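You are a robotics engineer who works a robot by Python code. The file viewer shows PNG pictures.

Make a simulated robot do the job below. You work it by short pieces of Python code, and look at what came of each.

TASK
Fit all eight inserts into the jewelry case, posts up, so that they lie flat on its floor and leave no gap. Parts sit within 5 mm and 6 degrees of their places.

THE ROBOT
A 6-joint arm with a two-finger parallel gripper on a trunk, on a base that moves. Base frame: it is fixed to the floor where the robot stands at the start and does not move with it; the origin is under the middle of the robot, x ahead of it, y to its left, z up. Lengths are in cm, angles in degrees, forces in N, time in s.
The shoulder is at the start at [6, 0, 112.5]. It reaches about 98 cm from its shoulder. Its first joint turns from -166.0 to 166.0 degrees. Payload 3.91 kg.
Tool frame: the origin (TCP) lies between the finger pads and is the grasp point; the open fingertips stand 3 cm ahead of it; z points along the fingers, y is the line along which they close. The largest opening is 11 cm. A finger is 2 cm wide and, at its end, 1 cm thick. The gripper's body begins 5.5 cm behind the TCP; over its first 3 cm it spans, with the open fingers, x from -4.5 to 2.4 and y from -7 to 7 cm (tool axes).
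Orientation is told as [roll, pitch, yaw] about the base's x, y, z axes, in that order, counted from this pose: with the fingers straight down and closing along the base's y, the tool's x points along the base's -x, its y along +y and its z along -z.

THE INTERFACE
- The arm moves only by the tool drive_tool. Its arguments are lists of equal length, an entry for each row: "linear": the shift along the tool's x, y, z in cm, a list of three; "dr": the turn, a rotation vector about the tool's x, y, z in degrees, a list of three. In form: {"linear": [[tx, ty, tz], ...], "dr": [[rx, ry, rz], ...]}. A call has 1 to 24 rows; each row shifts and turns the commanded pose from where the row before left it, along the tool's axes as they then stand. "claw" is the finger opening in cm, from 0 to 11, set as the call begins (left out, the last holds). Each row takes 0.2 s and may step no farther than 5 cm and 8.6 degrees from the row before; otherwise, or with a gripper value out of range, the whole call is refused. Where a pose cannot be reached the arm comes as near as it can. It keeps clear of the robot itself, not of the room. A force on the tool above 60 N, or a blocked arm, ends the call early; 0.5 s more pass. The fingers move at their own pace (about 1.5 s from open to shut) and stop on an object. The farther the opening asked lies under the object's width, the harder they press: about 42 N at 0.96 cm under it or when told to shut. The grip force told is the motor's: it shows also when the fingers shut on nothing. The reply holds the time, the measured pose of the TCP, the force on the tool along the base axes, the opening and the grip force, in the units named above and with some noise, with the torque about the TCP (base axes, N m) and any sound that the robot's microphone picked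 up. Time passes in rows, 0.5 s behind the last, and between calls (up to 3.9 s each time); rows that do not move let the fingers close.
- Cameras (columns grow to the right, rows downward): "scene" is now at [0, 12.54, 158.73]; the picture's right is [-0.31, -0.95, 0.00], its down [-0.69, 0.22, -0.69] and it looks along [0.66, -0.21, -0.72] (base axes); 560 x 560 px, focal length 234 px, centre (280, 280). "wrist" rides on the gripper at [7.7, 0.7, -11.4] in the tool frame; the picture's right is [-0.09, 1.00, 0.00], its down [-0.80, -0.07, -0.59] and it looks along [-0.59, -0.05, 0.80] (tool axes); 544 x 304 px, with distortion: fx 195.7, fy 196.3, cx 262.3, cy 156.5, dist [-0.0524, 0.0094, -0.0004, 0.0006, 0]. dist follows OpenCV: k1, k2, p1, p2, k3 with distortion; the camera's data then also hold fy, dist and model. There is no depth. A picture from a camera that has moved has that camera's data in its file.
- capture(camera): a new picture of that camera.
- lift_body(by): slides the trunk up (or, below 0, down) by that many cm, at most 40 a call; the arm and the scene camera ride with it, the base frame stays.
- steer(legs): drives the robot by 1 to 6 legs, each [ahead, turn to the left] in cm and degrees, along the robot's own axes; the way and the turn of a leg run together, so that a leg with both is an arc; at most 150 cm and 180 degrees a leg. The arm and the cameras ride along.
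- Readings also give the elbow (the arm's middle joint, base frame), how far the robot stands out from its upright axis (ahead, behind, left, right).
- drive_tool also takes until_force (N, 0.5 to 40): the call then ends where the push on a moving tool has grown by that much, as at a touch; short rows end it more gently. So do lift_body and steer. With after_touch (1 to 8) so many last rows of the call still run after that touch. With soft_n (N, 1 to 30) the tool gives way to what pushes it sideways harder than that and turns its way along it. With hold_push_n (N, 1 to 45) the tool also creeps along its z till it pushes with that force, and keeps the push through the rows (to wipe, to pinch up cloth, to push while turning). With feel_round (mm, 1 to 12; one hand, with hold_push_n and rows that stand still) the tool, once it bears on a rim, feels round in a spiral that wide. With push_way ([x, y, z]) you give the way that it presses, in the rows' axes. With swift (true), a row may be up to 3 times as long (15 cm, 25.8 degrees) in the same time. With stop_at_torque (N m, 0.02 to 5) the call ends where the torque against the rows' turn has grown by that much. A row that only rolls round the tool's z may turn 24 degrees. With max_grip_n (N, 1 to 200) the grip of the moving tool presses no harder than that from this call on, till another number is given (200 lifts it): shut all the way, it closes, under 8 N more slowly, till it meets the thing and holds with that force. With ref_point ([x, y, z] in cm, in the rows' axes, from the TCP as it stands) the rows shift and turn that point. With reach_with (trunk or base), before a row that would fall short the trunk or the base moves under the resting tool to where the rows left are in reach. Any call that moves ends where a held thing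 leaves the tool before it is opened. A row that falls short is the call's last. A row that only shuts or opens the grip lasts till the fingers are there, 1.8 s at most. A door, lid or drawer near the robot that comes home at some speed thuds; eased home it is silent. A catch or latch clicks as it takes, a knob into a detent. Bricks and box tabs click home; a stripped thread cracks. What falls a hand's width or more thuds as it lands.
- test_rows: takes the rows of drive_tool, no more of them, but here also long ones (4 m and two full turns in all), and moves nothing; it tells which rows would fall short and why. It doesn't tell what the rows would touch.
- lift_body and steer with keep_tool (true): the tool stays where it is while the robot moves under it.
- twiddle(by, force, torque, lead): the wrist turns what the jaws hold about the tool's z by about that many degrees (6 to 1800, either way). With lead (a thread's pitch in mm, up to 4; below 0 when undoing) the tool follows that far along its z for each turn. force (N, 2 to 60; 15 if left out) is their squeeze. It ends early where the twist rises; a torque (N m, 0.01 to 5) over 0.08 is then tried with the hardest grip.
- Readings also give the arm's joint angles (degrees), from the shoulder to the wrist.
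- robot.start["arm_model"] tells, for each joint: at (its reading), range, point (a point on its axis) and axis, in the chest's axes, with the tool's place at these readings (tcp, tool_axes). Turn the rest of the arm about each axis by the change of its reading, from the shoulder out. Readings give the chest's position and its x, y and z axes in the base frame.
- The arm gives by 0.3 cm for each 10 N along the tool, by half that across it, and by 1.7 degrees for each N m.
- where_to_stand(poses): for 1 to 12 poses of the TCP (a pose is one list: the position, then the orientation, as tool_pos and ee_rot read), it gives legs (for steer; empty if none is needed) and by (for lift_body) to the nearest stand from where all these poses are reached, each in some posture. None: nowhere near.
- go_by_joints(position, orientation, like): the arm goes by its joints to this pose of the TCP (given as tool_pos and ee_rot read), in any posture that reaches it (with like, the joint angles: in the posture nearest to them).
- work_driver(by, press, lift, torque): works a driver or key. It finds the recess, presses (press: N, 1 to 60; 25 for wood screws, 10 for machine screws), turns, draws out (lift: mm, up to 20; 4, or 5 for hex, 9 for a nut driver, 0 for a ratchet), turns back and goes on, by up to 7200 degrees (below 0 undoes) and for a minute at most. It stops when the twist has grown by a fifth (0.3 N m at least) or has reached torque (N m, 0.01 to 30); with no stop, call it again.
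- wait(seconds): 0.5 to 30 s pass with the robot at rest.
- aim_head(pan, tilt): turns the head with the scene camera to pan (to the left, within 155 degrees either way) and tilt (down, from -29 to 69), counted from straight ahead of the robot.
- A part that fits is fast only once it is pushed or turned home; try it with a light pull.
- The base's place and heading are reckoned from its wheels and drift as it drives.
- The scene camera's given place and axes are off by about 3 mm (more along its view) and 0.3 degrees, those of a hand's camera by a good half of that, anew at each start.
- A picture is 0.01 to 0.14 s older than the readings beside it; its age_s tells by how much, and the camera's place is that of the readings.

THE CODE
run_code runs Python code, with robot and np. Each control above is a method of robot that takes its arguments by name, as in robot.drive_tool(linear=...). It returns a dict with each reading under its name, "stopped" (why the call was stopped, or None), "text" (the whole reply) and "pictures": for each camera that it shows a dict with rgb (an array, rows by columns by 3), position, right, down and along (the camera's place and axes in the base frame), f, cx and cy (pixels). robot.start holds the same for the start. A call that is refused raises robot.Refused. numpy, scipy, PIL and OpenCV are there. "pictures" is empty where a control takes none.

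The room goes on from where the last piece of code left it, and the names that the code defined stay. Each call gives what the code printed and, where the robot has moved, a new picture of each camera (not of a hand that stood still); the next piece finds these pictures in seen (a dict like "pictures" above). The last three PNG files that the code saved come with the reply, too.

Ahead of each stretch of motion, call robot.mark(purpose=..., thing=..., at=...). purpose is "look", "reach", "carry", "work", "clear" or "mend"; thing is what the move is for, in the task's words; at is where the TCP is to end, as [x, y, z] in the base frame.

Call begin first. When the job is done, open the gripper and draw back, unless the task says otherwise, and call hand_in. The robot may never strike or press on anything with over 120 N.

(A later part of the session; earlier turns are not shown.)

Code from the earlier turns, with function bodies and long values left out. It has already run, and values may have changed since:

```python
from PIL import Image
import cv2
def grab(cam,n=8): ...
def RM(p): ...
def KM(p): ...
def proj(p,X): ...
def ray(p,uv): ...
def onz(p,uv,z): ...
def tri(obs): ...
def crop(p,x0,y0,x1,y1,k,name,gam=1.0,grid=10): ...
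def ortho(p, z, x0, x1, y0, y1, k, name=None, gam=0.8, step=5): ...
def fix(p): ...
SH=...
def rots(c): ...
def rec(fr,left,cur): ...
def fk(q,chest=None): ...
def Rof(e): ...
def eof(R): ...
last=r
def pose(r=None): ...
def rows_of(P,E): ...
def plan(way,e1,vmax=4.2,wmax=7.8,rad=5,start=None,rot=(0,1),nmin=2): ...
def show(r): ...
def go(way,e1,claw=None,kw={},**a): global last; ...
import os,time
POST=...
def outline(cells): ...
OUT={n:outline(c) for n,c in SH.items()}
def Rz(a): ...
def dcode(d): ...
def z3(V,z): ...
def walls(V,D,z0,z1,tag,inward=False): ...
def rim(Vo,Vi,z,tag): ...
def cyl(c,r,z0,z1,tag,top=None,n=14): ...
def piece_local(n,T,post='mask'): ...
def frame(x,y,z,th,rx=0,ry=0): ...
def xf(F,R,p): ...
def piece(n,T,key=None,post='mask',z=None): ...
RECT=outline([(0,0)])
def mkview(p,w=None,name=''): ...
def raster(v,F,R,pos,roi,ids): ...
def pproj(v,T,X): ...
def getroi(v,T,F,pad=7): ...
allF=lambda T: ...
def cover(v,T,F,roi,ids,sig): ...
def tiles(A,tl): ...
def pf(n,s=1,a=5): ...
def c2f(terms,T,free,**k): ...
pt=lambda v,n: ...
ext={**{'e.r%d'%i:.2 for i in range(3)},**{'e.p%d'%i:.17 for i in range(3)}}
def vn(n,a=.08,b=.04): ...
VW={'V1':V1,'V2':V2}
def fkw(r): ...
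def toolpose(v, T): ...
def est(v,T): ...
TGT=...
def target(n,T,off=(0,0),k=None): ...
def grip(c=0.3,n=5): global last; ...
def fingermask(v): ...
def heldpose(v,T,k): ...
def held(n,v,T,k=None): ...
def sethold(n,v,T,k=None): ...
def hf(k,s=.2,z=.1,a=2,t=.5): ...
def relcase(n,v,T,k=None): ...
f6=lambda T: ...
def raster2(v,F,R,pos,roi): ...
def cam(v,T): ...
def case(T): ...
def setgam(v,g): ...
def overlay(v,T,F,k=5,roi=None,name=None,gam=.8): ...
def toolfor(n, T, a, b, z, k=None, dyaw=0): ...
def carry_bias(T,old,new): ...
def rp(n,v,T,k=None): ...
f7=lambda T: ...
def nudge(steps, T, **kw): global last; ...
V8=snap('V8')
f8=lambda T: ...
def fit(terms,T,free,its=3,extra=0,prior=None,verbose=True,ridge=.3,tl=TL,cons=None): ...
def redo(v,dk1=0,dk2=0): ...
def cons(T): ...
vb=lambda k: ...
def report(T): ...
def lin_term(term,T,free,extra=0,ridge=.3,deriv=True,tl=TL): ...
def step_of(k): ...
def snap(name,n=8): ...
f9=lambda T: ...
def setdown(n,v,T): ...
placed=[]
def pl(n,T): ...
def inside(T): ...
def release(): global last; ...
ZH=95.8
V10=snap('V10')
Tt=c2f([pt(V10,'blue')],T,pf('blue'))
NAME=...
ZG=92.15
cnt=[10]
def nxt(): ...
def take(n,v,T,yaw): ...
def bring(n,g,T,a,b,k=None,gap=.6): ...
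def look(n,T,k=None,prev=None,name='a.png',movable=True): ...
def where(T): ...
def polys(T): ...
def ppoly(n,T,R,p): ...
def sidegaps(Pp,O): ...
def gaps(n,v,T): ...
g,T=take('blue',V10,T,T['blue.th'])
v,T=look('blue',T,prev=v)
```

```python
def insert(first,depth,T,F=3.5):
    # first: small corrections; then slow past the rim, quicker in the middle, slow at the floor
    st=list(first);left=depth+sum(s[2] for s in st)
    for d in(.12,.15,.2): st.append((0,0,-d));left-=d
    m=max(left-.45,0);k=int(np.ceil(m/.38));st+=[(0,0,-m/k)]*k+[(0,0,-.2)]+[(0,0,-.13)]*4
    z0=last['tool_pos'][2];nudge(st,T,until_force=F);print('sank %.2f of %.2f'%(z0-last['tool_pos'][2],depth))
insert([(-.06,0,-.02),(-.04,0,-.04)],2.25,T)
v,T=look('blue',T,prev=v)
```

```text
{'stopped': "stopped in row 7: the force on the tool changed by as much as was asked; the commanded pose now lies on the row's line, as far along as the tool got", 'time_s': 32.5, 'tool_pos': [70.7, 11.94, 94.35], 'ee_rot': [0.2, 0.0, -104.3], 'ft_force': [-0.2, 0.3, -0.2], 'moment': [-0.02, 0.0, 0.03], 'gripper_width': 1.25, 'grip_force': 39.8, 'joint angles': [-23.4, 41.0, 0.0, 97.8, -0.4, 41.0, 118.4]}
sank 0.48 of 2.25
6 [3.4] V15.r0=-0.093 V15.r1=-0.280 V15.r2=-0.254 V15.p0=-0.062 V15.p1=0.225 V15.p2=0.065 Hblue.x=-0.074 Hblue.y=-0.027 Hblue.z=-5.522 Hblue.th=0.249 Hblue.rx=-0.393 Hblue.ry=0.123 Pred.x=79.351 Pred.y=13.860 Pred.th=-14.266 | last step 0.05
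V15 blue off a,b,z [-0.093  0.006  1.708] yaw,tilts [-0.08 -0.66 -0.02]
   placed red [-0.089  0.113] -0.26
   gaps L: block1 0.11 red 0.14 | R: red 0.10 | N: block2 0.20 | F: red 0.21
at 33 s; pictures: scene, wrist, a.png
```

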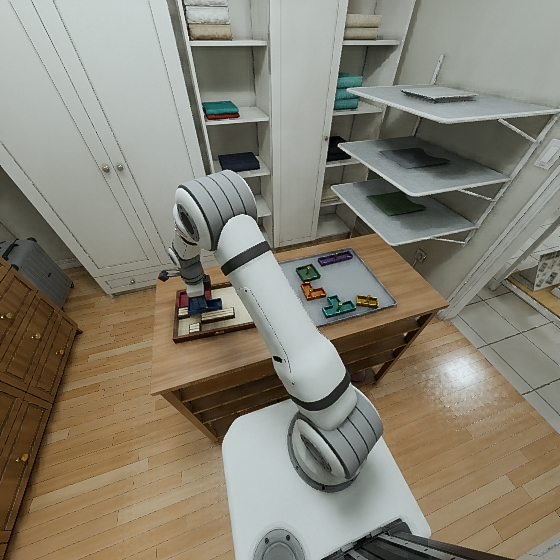

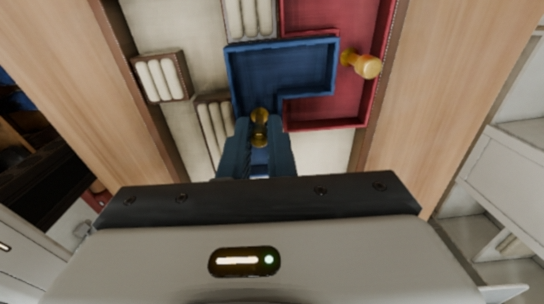

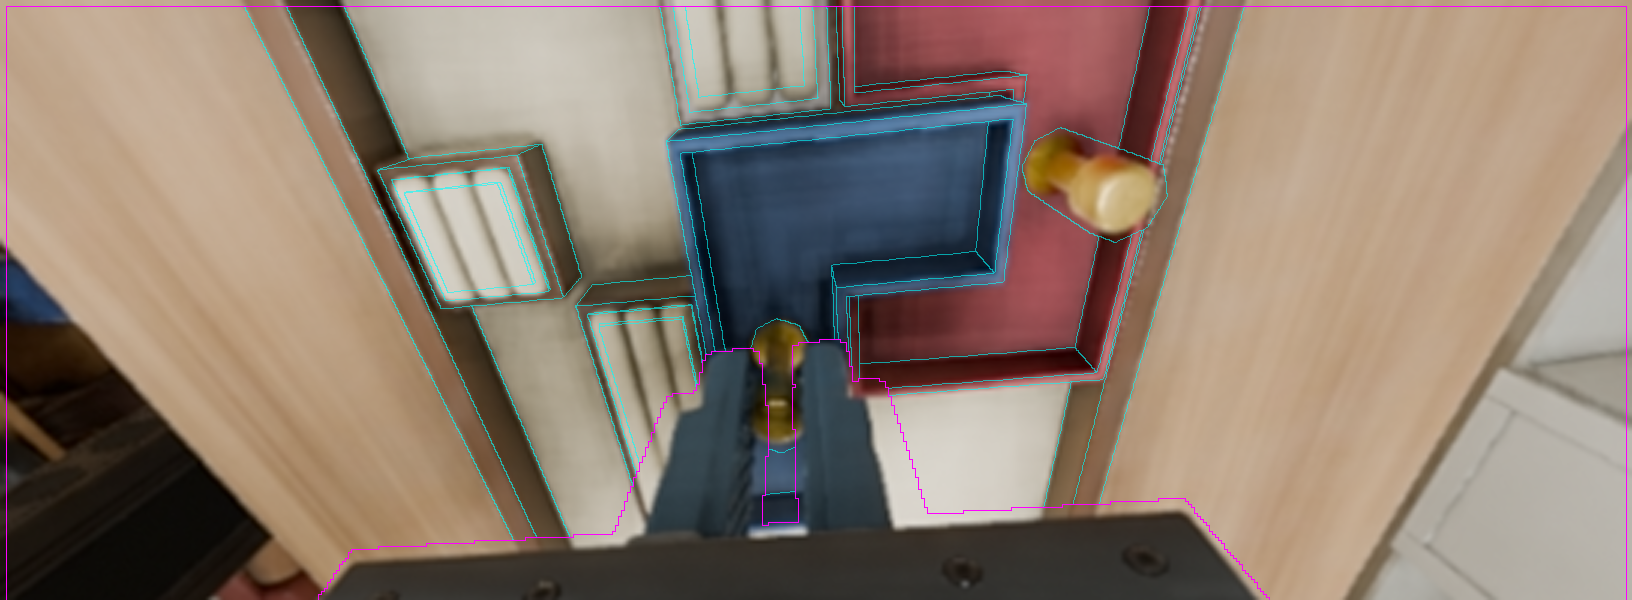

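```python
print(last['text'])
crop(v['p'],205,0,345,70,11,'a.png',.6);overlay(v,T,held('blue',v,T)+inside(T),11,(205,0,345,70),'b.png',.6)
def cortho(v,T,z,a0,a1,b0,b1,k=100,gam=.7):
    Rc,pc=frame(T['C.x'],T['C.y'],T['zf']+z,T['C.th'])
    A,B=np.meshgrid(a0+(np.arange(int((a1-a0)*k))+.5)/k,b1-(np.arange(int((b1-b0)*k))+.5)/k)
    uv=pproj(v,T,np.stack([A-3.5*T['c'],B-2.5*T['c'],0*A],-1)@Rc.T+pc).astype(np.float32)
    im=np.clip(cv2.remap(255*(np.clip(v['im0'],0,255)/255)**gam,uv[...,0],uv[...,1],cv2.INTER_CUBIC),0,255).astype(np.uint8).copy()
    for a in range(8):
        for b in range(6):
            x,y=int((a*T['c']-a0)*k),int((b1-b*T['c'])*k);cv2.line(im,(x-25,y),(x+25,y),(0,255,0),1);cv2.line(im,(x,y-25),(x,y+25),(0,255,0),1)
    return im
Image.fromarray(np.hstack([cortho(VW['V12'],T,1.8,-1,13,-1.5,13,55),cortho(VW['V8'],T,1.8,-1,13,5,19.5,55)])).save('c.png')
```

```text
time_s: 32.5
tool_pos: [70.7, 11.94, 94.35]
ee_rot: [0.2, 0.0, -104.3]
ft_force: [-0.2, 0.3, -0.2]
moment: [-0.02, 0.0, 0.03]
gripper_width: 1.25
grip_force: 39.8
joint angles: [-23.4, 41.0, 0.0, 97.8, -0.4, 41.0, 118.4]
elbow: [44.15, 5.7, 140.04]
joints allow a turn about the tool's z of: [50.0, -290.0]
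trunk travel left (down, up): [-55.0, 6.0]
robot x, y, heading: [10.13, -0.46, -9.5]
stands out: [63.6, 26.0, 32.6, 26.3]
chest position: [10.14, -0.29, 112.52]
chest axes: [[0.986, -0.1669, -0.0004], [0.1669, 0.986, -0.0001], [0.0004, 0.0, 1.0]]
head pan, tilt: [-17.9, 46.2]
stopped in row 7: the force on the tool changed by as much as was asked; the commanded pose now lies on the row's line, as far along as the tool got
at 33 s; pictures: a.png, b.png, c.png
```

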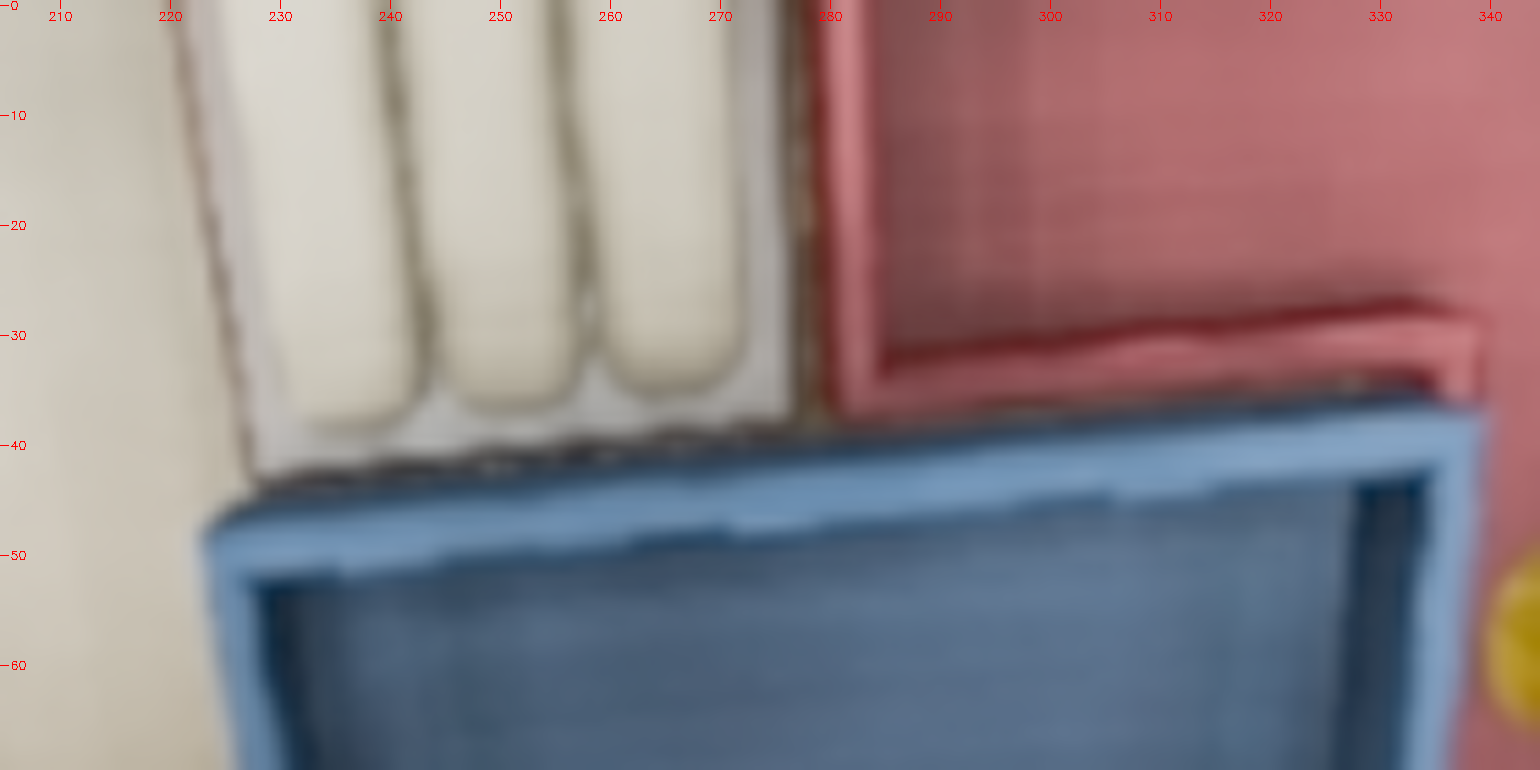

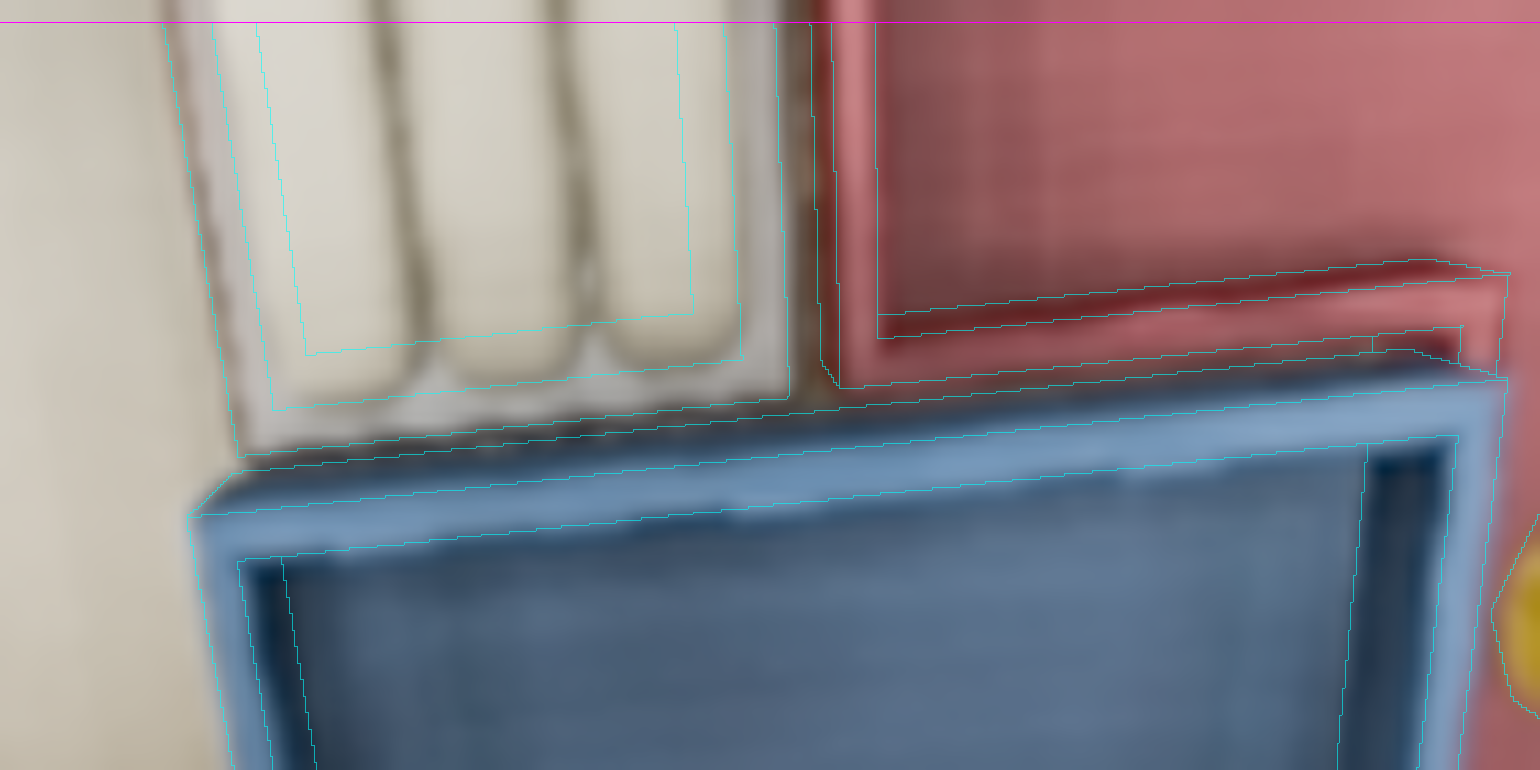

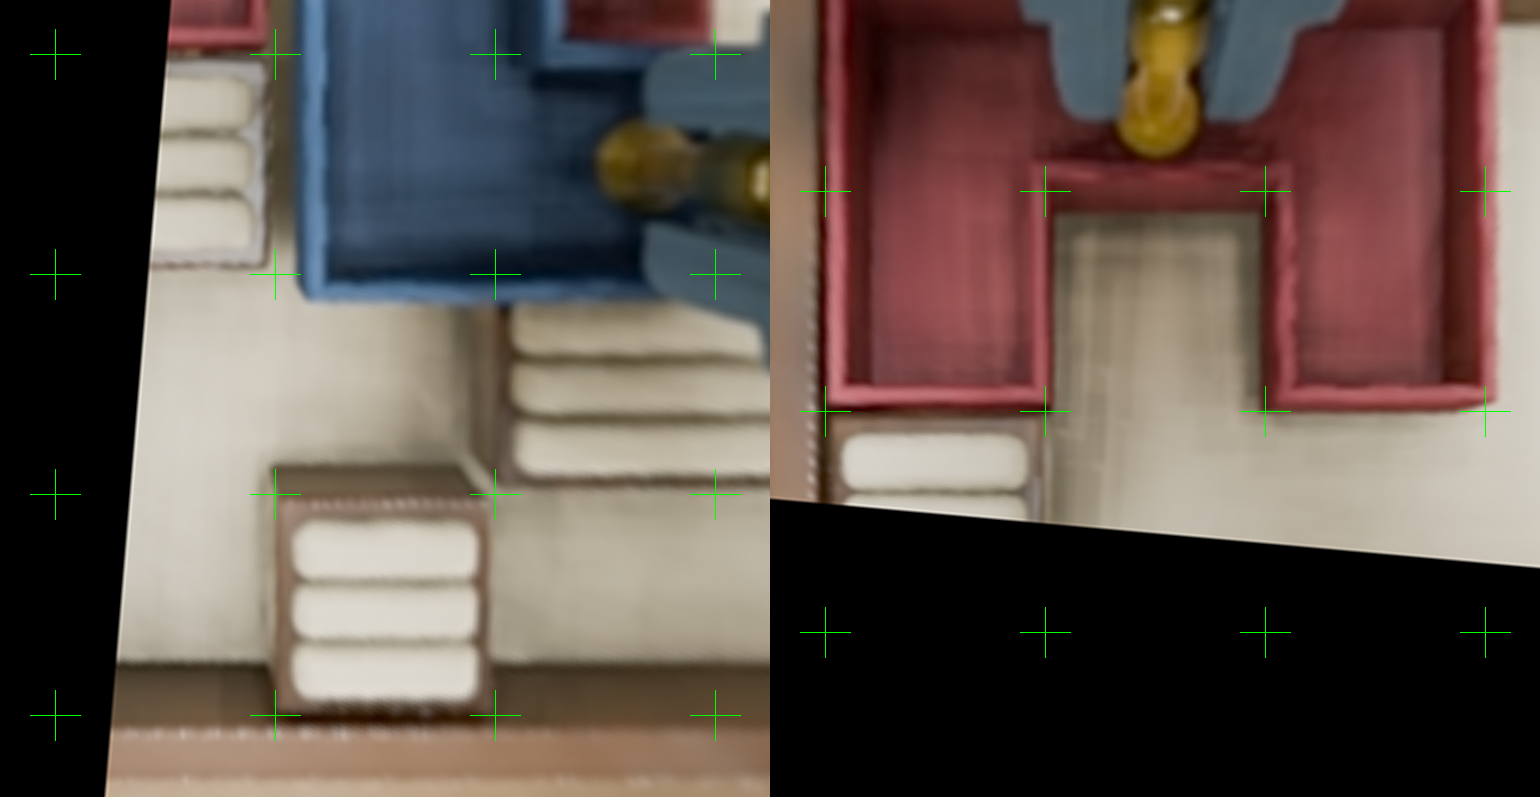

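```python
robot.mark(purpose='mend',thing=NAME['blue'],at=[70.68,11.82,92.6])
nudge([(.09,.02,.02),(.09,.02,0)],T)
v,T=look('blue',T,prev=v);crop(v['p'],205,0,345,70,11,'b.png',.6);
```

```text
{'stopped': None, 'time_s': 33.0, 'tool_pos': [70.69, 11.95, 94.3], 'ee_rot': [0.2, 0.0, -104.3], 'ft_force': [0.2, 0.5, -0.2], 'moment': [-0.01, -0.01, 0.0], 'gripper_width': 1.25, 'grip_force': 39.5, 'joint angles': [-23.3, 41.0, 0.0, 97.9, -0.3, 40.9, 118.4]}
7 [3.7] V16.r0=-0.046 V16.r1=-0.266 V16.r2=-0.323 V16.p0=-0.043 V16.p1=0.116 V16.p2=0.209 Hblue.x=-0.076 Hblue.y=-0.027 Hblue.z=-5.524 Hblue.th=0.214 Hblue.rx=-0.365 Hblue.ry=0.153 Pred.x=79.308 Pred.y=13.722 Pred.th=-13.992 | last step 0.12
V16 blue off a,b,z [ 0.143 -0.015  1.656] yaw,tilts [-0.09 -0.56 -0.  ]
   placed red [0.056 0.105] 0.02
   gaps L: block1 0.34 red 0.21 | R: red 0.03 | N: block2 0.18 | F: red 0.23
at 33 s; pictures: scene, wrist, a.png, b.png
```

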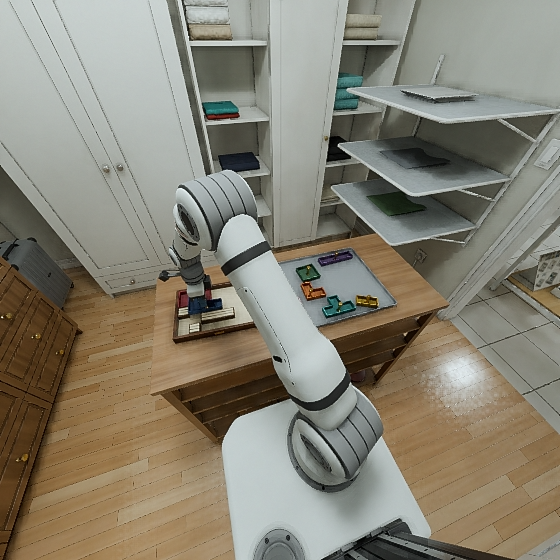

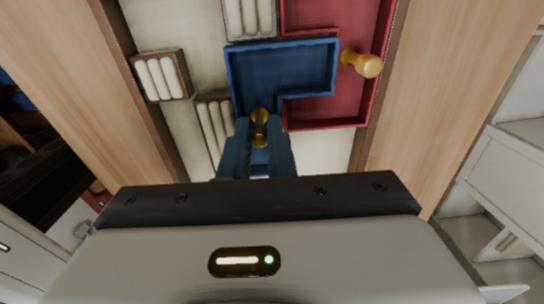

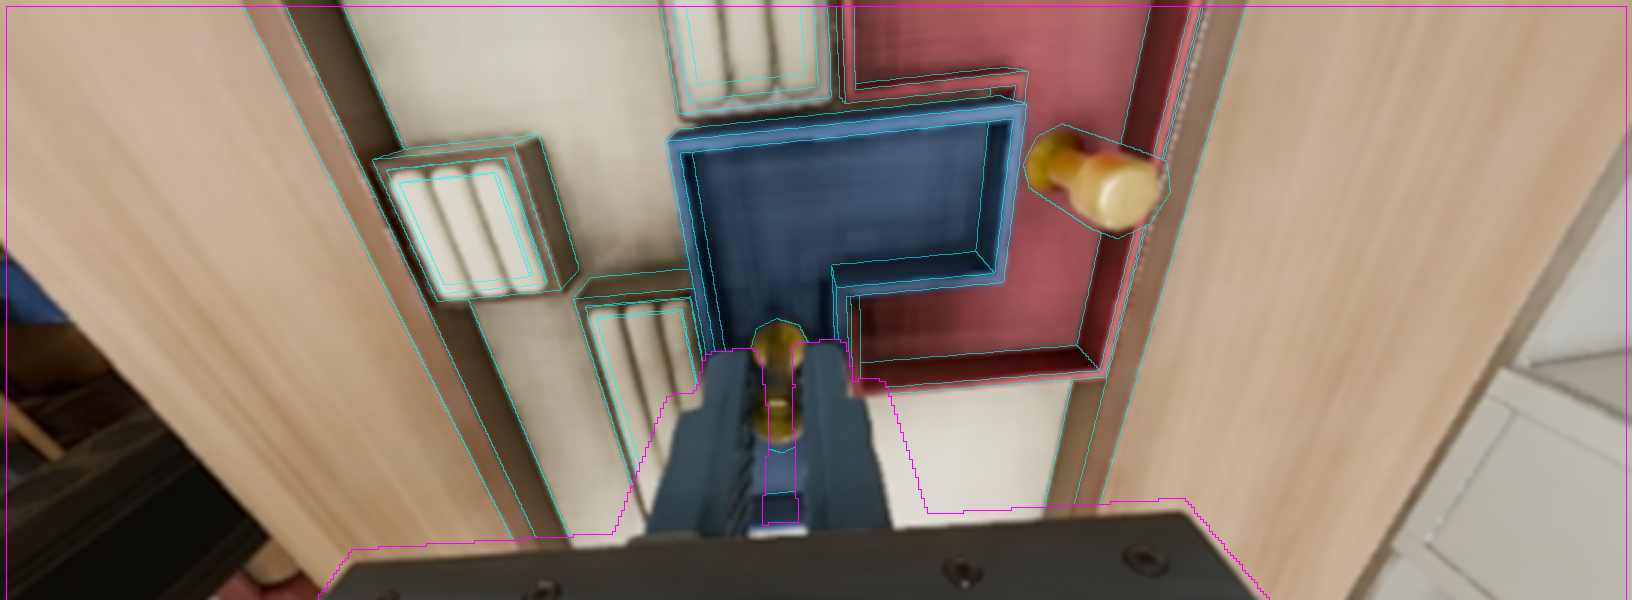

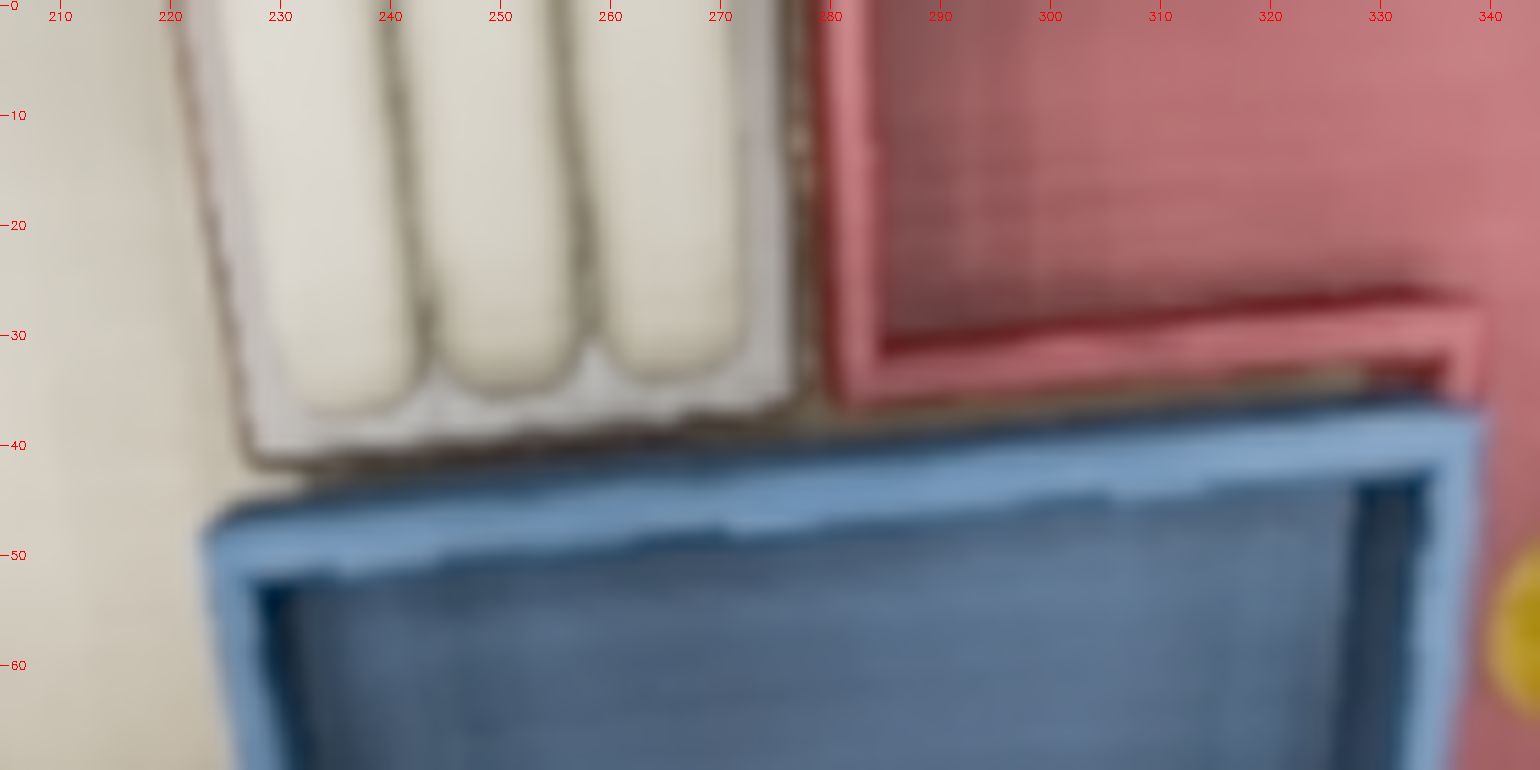

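```python
robot.mark(purpose='carry',thing=NAME['blue'],at=[70.68,11.85,92.6])
insert([],1.72,T)
v,T=look('blue',T,prev=v);crop(v['p'],110,0,400,180,5,'b.png',.7,20);
```

```text
{'stopped': "stopped in row 10: the force on the tool changed by as much as was asked; the commanded pose now lies on the row's line, as far along as the tool got", 'time_s': 35.6, 'tool_pos': [70.77, 11.79, 92.7], 'ee_rot': [0.2, 0.0, -104.3], 'ft_force': [0.1, -0.4, 1.2], 'moment': [0.01, 0.01, -0.04], 'gripper_width': 1.25, 'grip_force': 39.2, 'joint angles': [-23.2, 42.7, 0.0, 97.9, -0.3, 39.3, 118.2]}
sank 1.60 of 1.72
8 [4.1] V17.r0=-0.089 V17.r1=-0.137 V17.r2=-0.150 V17.p0=-0.214 V17.p1=0.145 V17.p2=0.134 Hblue.x=-0.043 Hblue.y=-0.042 Hblue.z=-5.397 Hblue.th=0.068 Hblue.rx=-0.102 Hblue.ry=-0.406 Pred.x=79.291 Pred.y=13.718 Pred.th=-14.020 | last step 0.17
V17 blue off a,b,z [0.099 0.015 0.213] yaw,tilts [-0.23 -0.29 -0.5 ]
   placed red [0.064 0.089] -0.01
   gaps L: block1 0.29 red 0.17 | R: red 0.06 | N: block2 0.19 | F: red 0.17
at 36 s; pictures: scene, wrist, a.png, b.png
```

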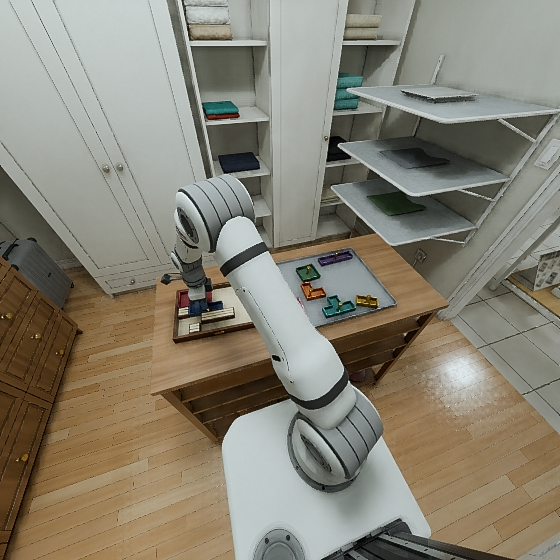

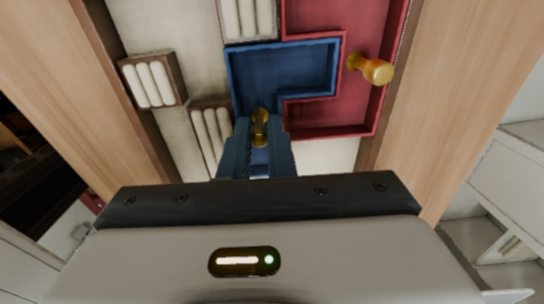

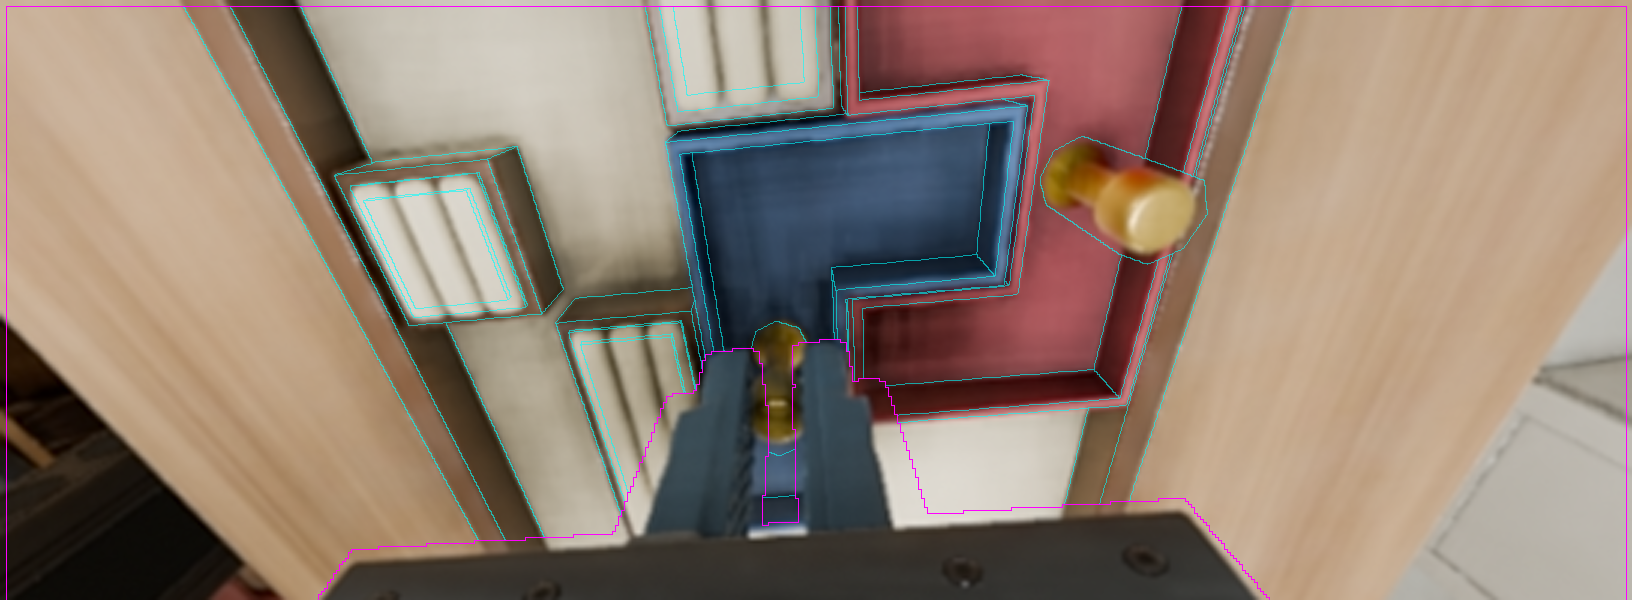

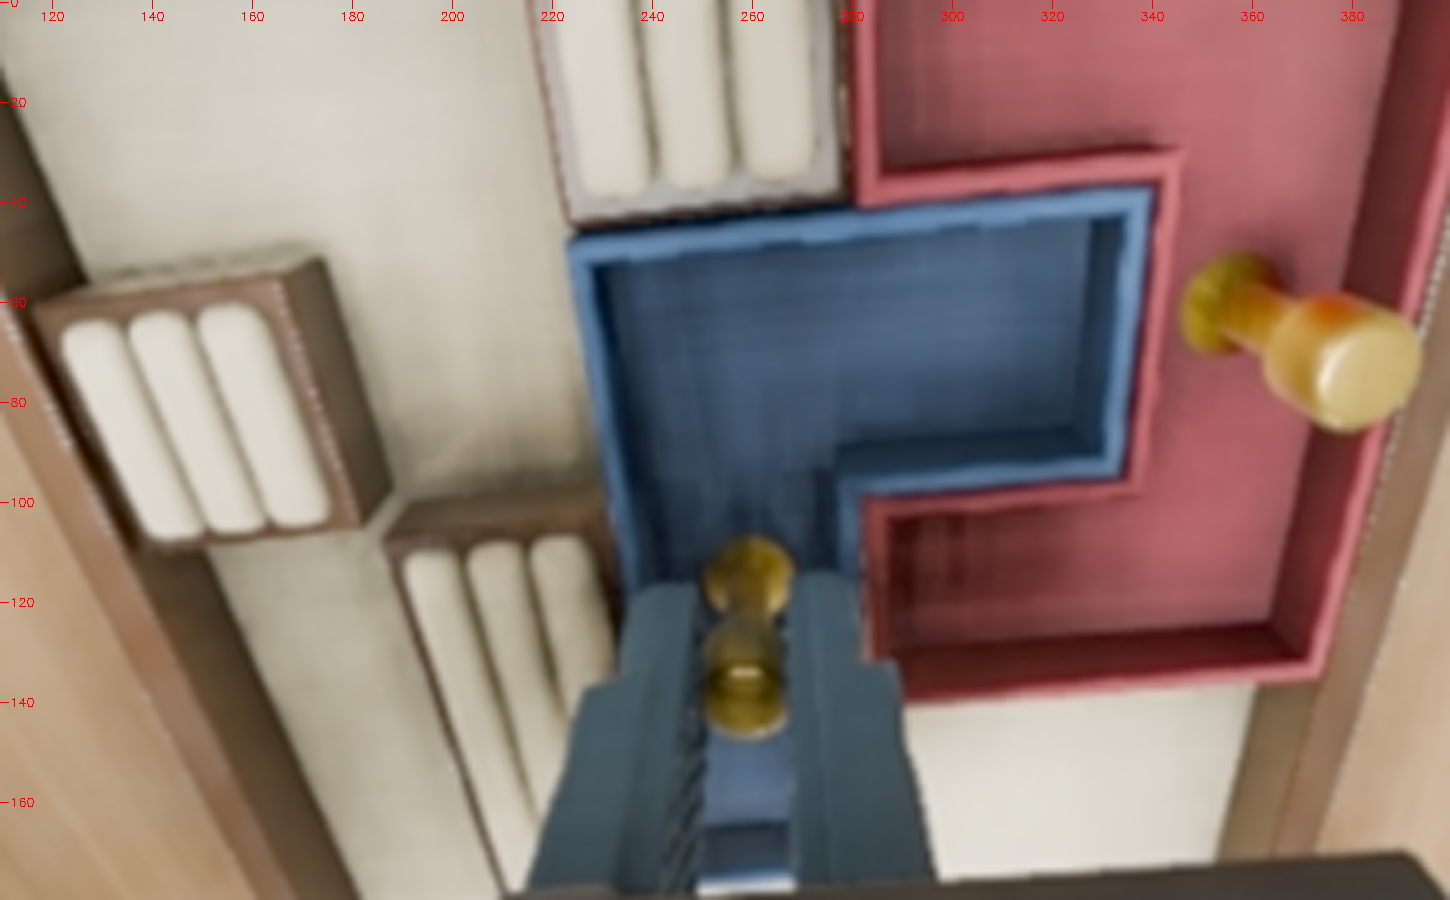

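```python
def quick(n,T,prev,k=None):
    v=nxt();f=lambda T:held(n,v,T)+inside(T);T=carry_bias(T,prev['name'],v['name']);P=dict(T)
    for q in vn(v['name']): P[q]=0
    fr_={**vn(v['name'],.08,.08),**hf('H'+n,.05,.02,1,.1)}
    for m in placed: fr_.update(pf('P'+m,.06,.4))
    T=fit([(v,f)],T,fr_,8,0,P,False);rp(n,v,T,k);where(T);gaps(n,v,T);return v,T
def leave(n,v,T,nx,yaw):
    T=setdown(n,v,T);placed.append(n)
    p0,e0=pose();robot.mark(purpose='clear',thing=NAME[n],at=[p0[0],p0[1],98]);release()
    tg=[T[nx+'.x'],T[nx+'.y']];robot.mark(purpose='reach',thing=NAME[nx],at=[*tg,ZH]);p0,e0=pose()
    go([[p0[0],p0[1],99.5],[*tg,99.5],[*tg,ZH]],[0,0,yaw],rot=(.1,.92),rad=3.5,vmax=4.8,wmax=8.3)
    w=nxt();T=c2f([pt(w,nx)],T,pf(nx));print(est(w,T))
    overlay(w,T,[f for m in SH if m not in placed for f in piece(m,T)],3,(0,0,544,200),'a.png');return w,T
for q in 'x y z th rx ry'.split(): T['Hblue.'+q]={'x':-.075,'y':-.027,'z':-5.52,'th':.2,'rx':-.36,'ry':.1}[q]
robot.mark(purpose='carry',thing=NAME['blue'],at=[70.7,11.92,92.7])
nudge([(-.09,-.07,0),(-.08,-.06,0)],T,until_force=3)
v,T=quick('blue',T,v);VB=v
w,T=leave('blue',v,T,'green',T['green.th'])
```

```text
{'stopped': None, 'time_s': 36.4, 'tool_pos': [70.73, 12.0, 92.71], 'ee_rot': [0.4, -0.1, -104.2], 'ft_force': [2.1, -2.9, 1.2], 'moment': [0.04, -0.06, 0.07], 'gripper_width': 1.25, 'grip_force': 39.6, 'joint angles': [-23.4, 42.6, 0.0, 98.0, -0.4, 39.1, 118.5]}
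V18 blue off a,b,z [ 0.052 -0.198  0.072] yaw,tilts [ 0.09  0.73 -0.09]
   placed red [0.186 0.033] -0.84
   gaps L: block1 0.25 red 0.01 | R: red 0.17 | N: block2 0.00 | F: red 0.26
{'stopped': None, 'time_s': 37.2, 'tool_pos': [70.58, 12.04, 92.69], 'ee_rot': [0.4, -0.1, -104.2], 'ft_force': [-0.1, -0.1, 0.3], 'moment': [-0.03, -0.02, 0.0], 'gripper_width': 3.27, 'grip_force': 0.0, 'joint angles': [-23.5, 42.5, 0.0, 98.2, -0.4, 39.0, 118.5]}
{'stopped': None, 'time_s': 41.2, 'tool_pos': [69.43, -32.06, 95.54], 'ee_rot': [0.0, -0.2, -5.2], 'ft_force': [0.3, -0.1, 0.2], 'moment': [0.02, 0.01, -0.02], 'gripper_width': 3.27, 'grip_force': 0.1, 'joint angles': [20.2, 45.6, 0.0, 85.9, 0.1, 48.3, -24.6]}
2 [2.1] green.x=69.577 green.y=-32.023 green.th=-5.069 | last step 0.09
(array([ 69.35830014, -31.92095453,  95.56639937]), array([-0.01674416, -0.12031512, -5.20359563]))
at 41 s; pictures: scene, wrist, a.png
```

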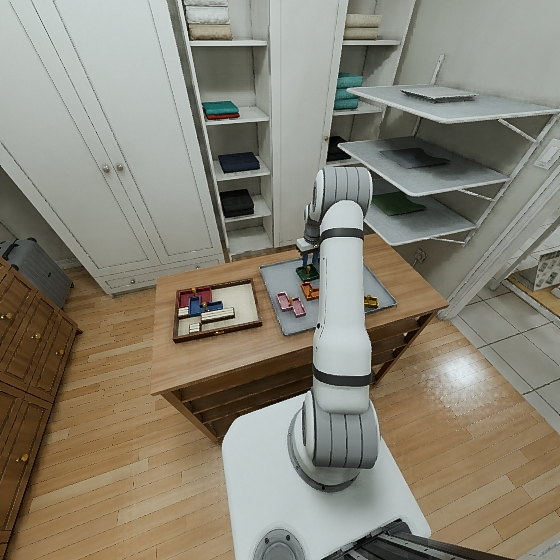

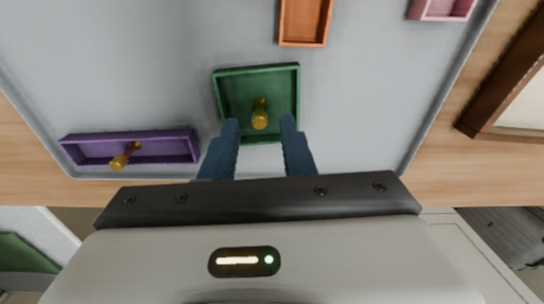

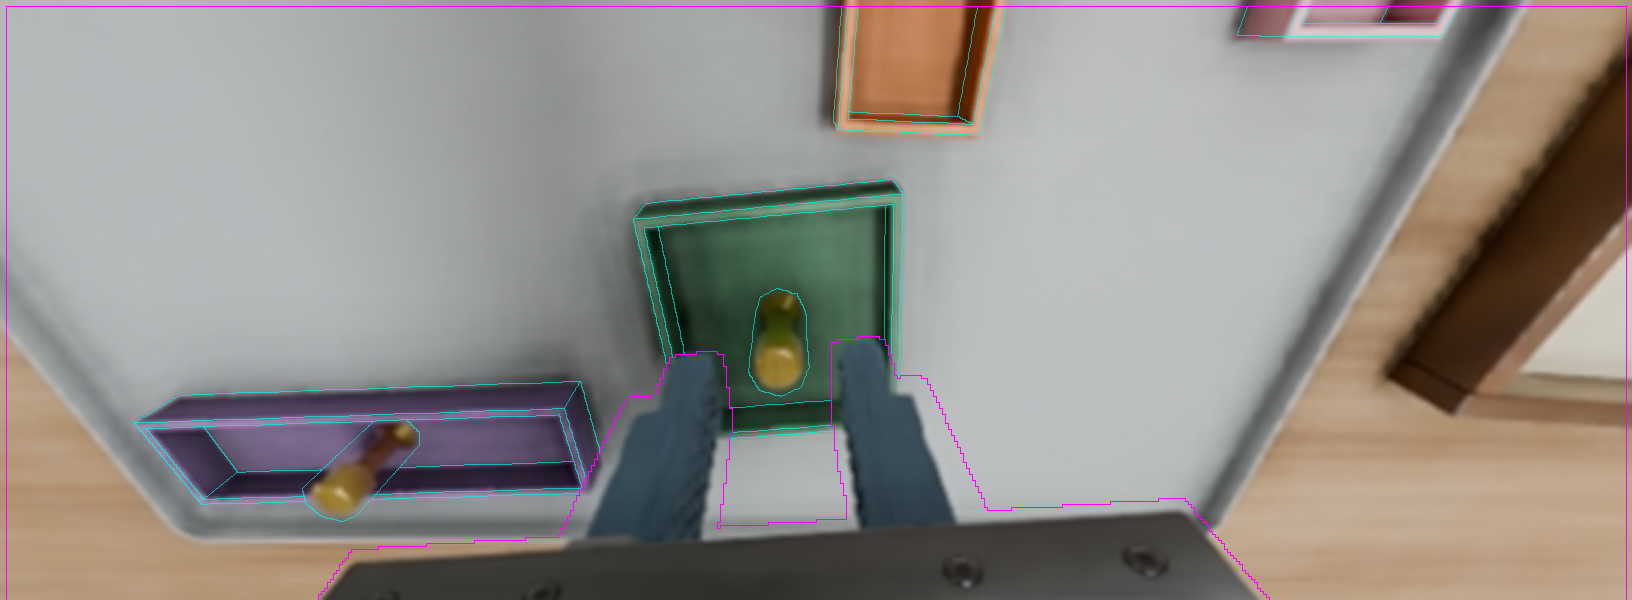

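```python
def roundrect(a0,a1,b0,b1,r,n=3):
    P=[]
    for (cx,cy,s) in[(a0+r,b0+r,180),(a1-r,b0+r,270),(a1-r,b1-r,0),(a0+r,b1-r,90)]:
        for t in np.linspace(0,90,n): P.append((cx+r*np.cos(np.radians(s+t)),cy+r*np.sin(np.radians(s+t))))
    return np.array(P)
def frust(A,z0,B,z1,tag,D=None):
    return [(tag+(str(dcode(D[i])) if D is not None else ''),np.array([[*A[i],z0],[*A[(i+1)%len(A)],z0],[*B[(i+1)%len(A)],z1],[*B[i],z1]])) for i in range(len(A))]
def case(T):
    V,N,D=RECT;c=T['c'];Vi=(V-.5)*[7*c,5*c]-N*T['cg'];Vo=Vi-N*T['ct'];zf=T['zf'];zc=zf+T['ch'];bv=.06
    F=walls(Vo,D,T['zt'],zc-bv,'Co')+walls(Vi,D,zf,zc-bv,'Ci',True)+rim(Vo+N*bv,Vi-N*bv,zc,'Cr')+[('Cf',z3(Vi,zf))]
    F+=frust(Vo,zc-bv,Vo+N*bv,zc,'Cb',D)+frust(Vi-N*bv,zc,Vi,zc-bv,'Cc',D)
    for i,(a,b,w) in enumerate([(1,0,1),(0,2,1),(2,1,3)]):
        B=(V*[w,1]+[a-3.5,b-2.5])*c+N*T['bg'];zb=zf+T['bh']
        F+=walls(B,D,zf,zb-bv,'Bo')+frust(B,zb-bv,B+N*bv,zb,'Bb',D)+[('Br',z3(B+N*bv,zb))]
        Bi=B+N*[T['bt'],T['bt2']];wd=(Bi[2,1]-Bi[0,1])/3
        for j in range(3):
            Q=roundrect(Bi[0,0],Bi[2,0],Bi[0,1]+j*wd+.03,Bi[0,1]+(j+1)*wd-.03,.35)
            F+=frust(Q,zb,Q,zb+T['ku'],'Bs')+[('Bf',z3(Q,zb+T['ku']))]
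        Bm=Bi+N*.35; F+=walls(Bm,D,zb,zb+.35,'X')+[('X',z3(Bm,zb+.35))]
    y=Vo[0,1]; F+=[('X',np.array([[-1.8,y-.4,T['zt']+.2],[1.8,y-.4,T['zt']+.2],[1.8,y-.4,zc],[-1.8,y-.4,zc]]))]
    return xf(F,*frame(T['C.x'],T['C.y'],0,T['C.th']))
T.update(bg=.07,bt=.25,bt2=.33,ku=.1,bh=1.8,ct=.98)
Tq=dict(T);Tq.update({'Pred.x':79.308,'Pred.y':13.73,'Pred.th':-13.98})
VC=['V6','V7','V8','V9','V12','V13','V14','V15','V16']
def hs(n,vv,ps): return (vv,lambda T:held(n,vv,T)+case(T)+[f for m in ps for f in pl(m,T)])
terms=[hs('red',VW[k],[]) for k in VC[:4]]+[hs('blue',VW[k],['red']) for k in VC[4:]]+[(VW[k],case) for k in('V1','V2','V3','V4')]
free={'c':.003,'g':.05,'t':.05,'h':.1,'fl':.05,'zf':.3,'zt':.3,'ch':.2,'cg':.1,'ct':.1,'bg':.1,'bh':.2,'bt':.1,'bt2':.1,'ku':.1,**pf('C'),**pf('Pred'),**hf('Hred',.1,.05,1,.3),**hf('Hblue',.1,.05,1,.3),**ext}
P1=dict(Tq);P1['c']=4.0
for k in VC+['V1','V2','V3','V4']:
    free.update(vn(k,.08,.07))
    for q in vn(k):
        P1[q]=0
        if k in VC[4:]: Tq[q]=0
for q in ext: P1[q]=0
Tq['V12.p1']=Tq['V13.p1']=Tq['V14.p1']=Tq['V15.p1']=Tq['V16.p1']=.1
def cons(T): return [(relcase('red',V8,T)[0][2]-.03)/.03,T['Hred.y']/.03,T['Hblue.y']/.03]
t0=time.time()
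Tq=fit(terms,Tq,free,2,1.0,P1,False,ridge=1,tl=16,cons=cons)
Tq=fit(terms,Tq,free,8,0,P1,lambda k:k[0]!='V',cons=cons);print(time.time()-t0)
for k in VC: print(' ',k,np.round([Tq[q] for q in vn(k)],2),end=' ');rp('red' if k in VC[:4] else 'blue',VW[k],Tq)
placed_=list(placed);placed[:]=['red'];where(Tq)
for k in VC[4:]: gaps('blue',VW[k],Tq)
placed[:]=placed_
overlay(VW['V16'],Tq,terms[8][1](Tq),6,(100,0,370,150),'a.png');overlay(V8,Tq,terms[2][1](Tq),8,(240,0,380,160),'b.png');
```

```text
8 [3.4, 3.4, 3.2, 3.2, 3.6, 3.7, 4.3, 3.5, 3.7, 4.8, 4.2, 3.5, 2.5] c=3.995 g=0.058 t=0.253 h=2.025 fl=0.306 zf=86.931 zt=85.695 ch=2.262 cg=0.081 ct=0.995 bg=0.073 bh=2.037 bt=0.280 bt2=0.331 ku=0.032 C.x=69.637 C.y=8.018 C.th=-13.979 Pred.x=79.425 Pred.y=13.803 Pred.th=-12.974 Hred.x=0.045 Hred.y=0.027 Hred.z=-5.475 Hred.th=0.193 Hred.rx=-0.028 Hred.ry=0.285 Hblue.x=-0.035 Hblue.y=0.001 Hblue.z=-5.519 Hblue.th=0.199 Hblue.rx=-0.773 Hblue.ry=0.455 e.r0=-0.188 e.r1=-0.274 e.r2=-0.412 e.p0=0.320 e.p1=-0.032 e.p2=0.069 | last step 0.66
87.89919233322144
  V6 [-0.01 -0.05 -0.07  0.27 -0.12  0.1 ] V6 red off a,b,z [-0.358  0.136  2.892] yaw,tilts [ 0.31 -0.46 -0.06]
  V7 [-0.11  0.05  0.09  0.01 -0.02  0.24] V7 red off a,b,z [0.021 0.021 2.226] yaw,tilts [-0.08  0.03  0.01]
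  V8 [-0.04  0.23  0.1  -0.02 -0.03  0.08] V8 red off a,b,z [0.061 0.09  0.108] yaw,tilts [-0.02 -0.01  0.14]
  V9 [-0.01  0.24  0.05  0.07 -0.17 -0.05] V9 red off a,b,z [-0.019  0.084  0.124] yaw,tilts [-0.02 -0.07  0.18]
  V12 [ 0.05 -0.11  0.02  0.06  0.13  0.01] V12 blue off a,b,z [0.195 0.087 2.885] yaw,tilts [ 0.22 -0.74  0.41]
  V13 [ 0.02 -0.1  -0.03 -0.01 -0.   -0.06] V13 blue off a,b,z [0.044 0.082 2.496] yaw,tilts [-0.22 -0.75  0.41]
  V14 [-0.04 -0.25 -0.19  0.03  0.11 -0.09] V14 blue off a,b,z [-0.065  0.086  2.42 ] yaw,tilts [-0.26 -0.95  0.43]
  V15 [ 0.01 -0.19 -0.12  0.04  0.16 -0.06] V15 blue off a,b,z [-0.129  0.077  1.896] yaw,tilts [-0.22 -0.87  0.41]
  V16 [ 0.05 -0.04 -0.15 -0.01 -0.06 -0.02] V16 blue off a,b,z [-0.043  0.048  1.86 ] yaw,tilts [-0.14 -0.67  0.37]
   placed red [0.012 0.111] 1.01
   gaps L: block1 0.32 red 0.19 | R: red -0.01 | N: block2 0.21 | F: red 0.13
   gaps L: block1 0.17 red 0.05 | R: red 0.10 | N: block2 0.19 | F: red 0.09
   gaps L: block1 0.06 red -0.06 | R: red 0.20 | N: block2 0.19 | F: red 0.08
   gaps L: block1 -0.01 red -0.12 | R: red 0.27 | N: block2 0.19 | F: red 0.09
   gaps L: block1 0.08 red -0.04 | R: red 0.19 | N: block2 0.16 | F: red 0.13
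at 41 s; pictures: a.png, b.png
```

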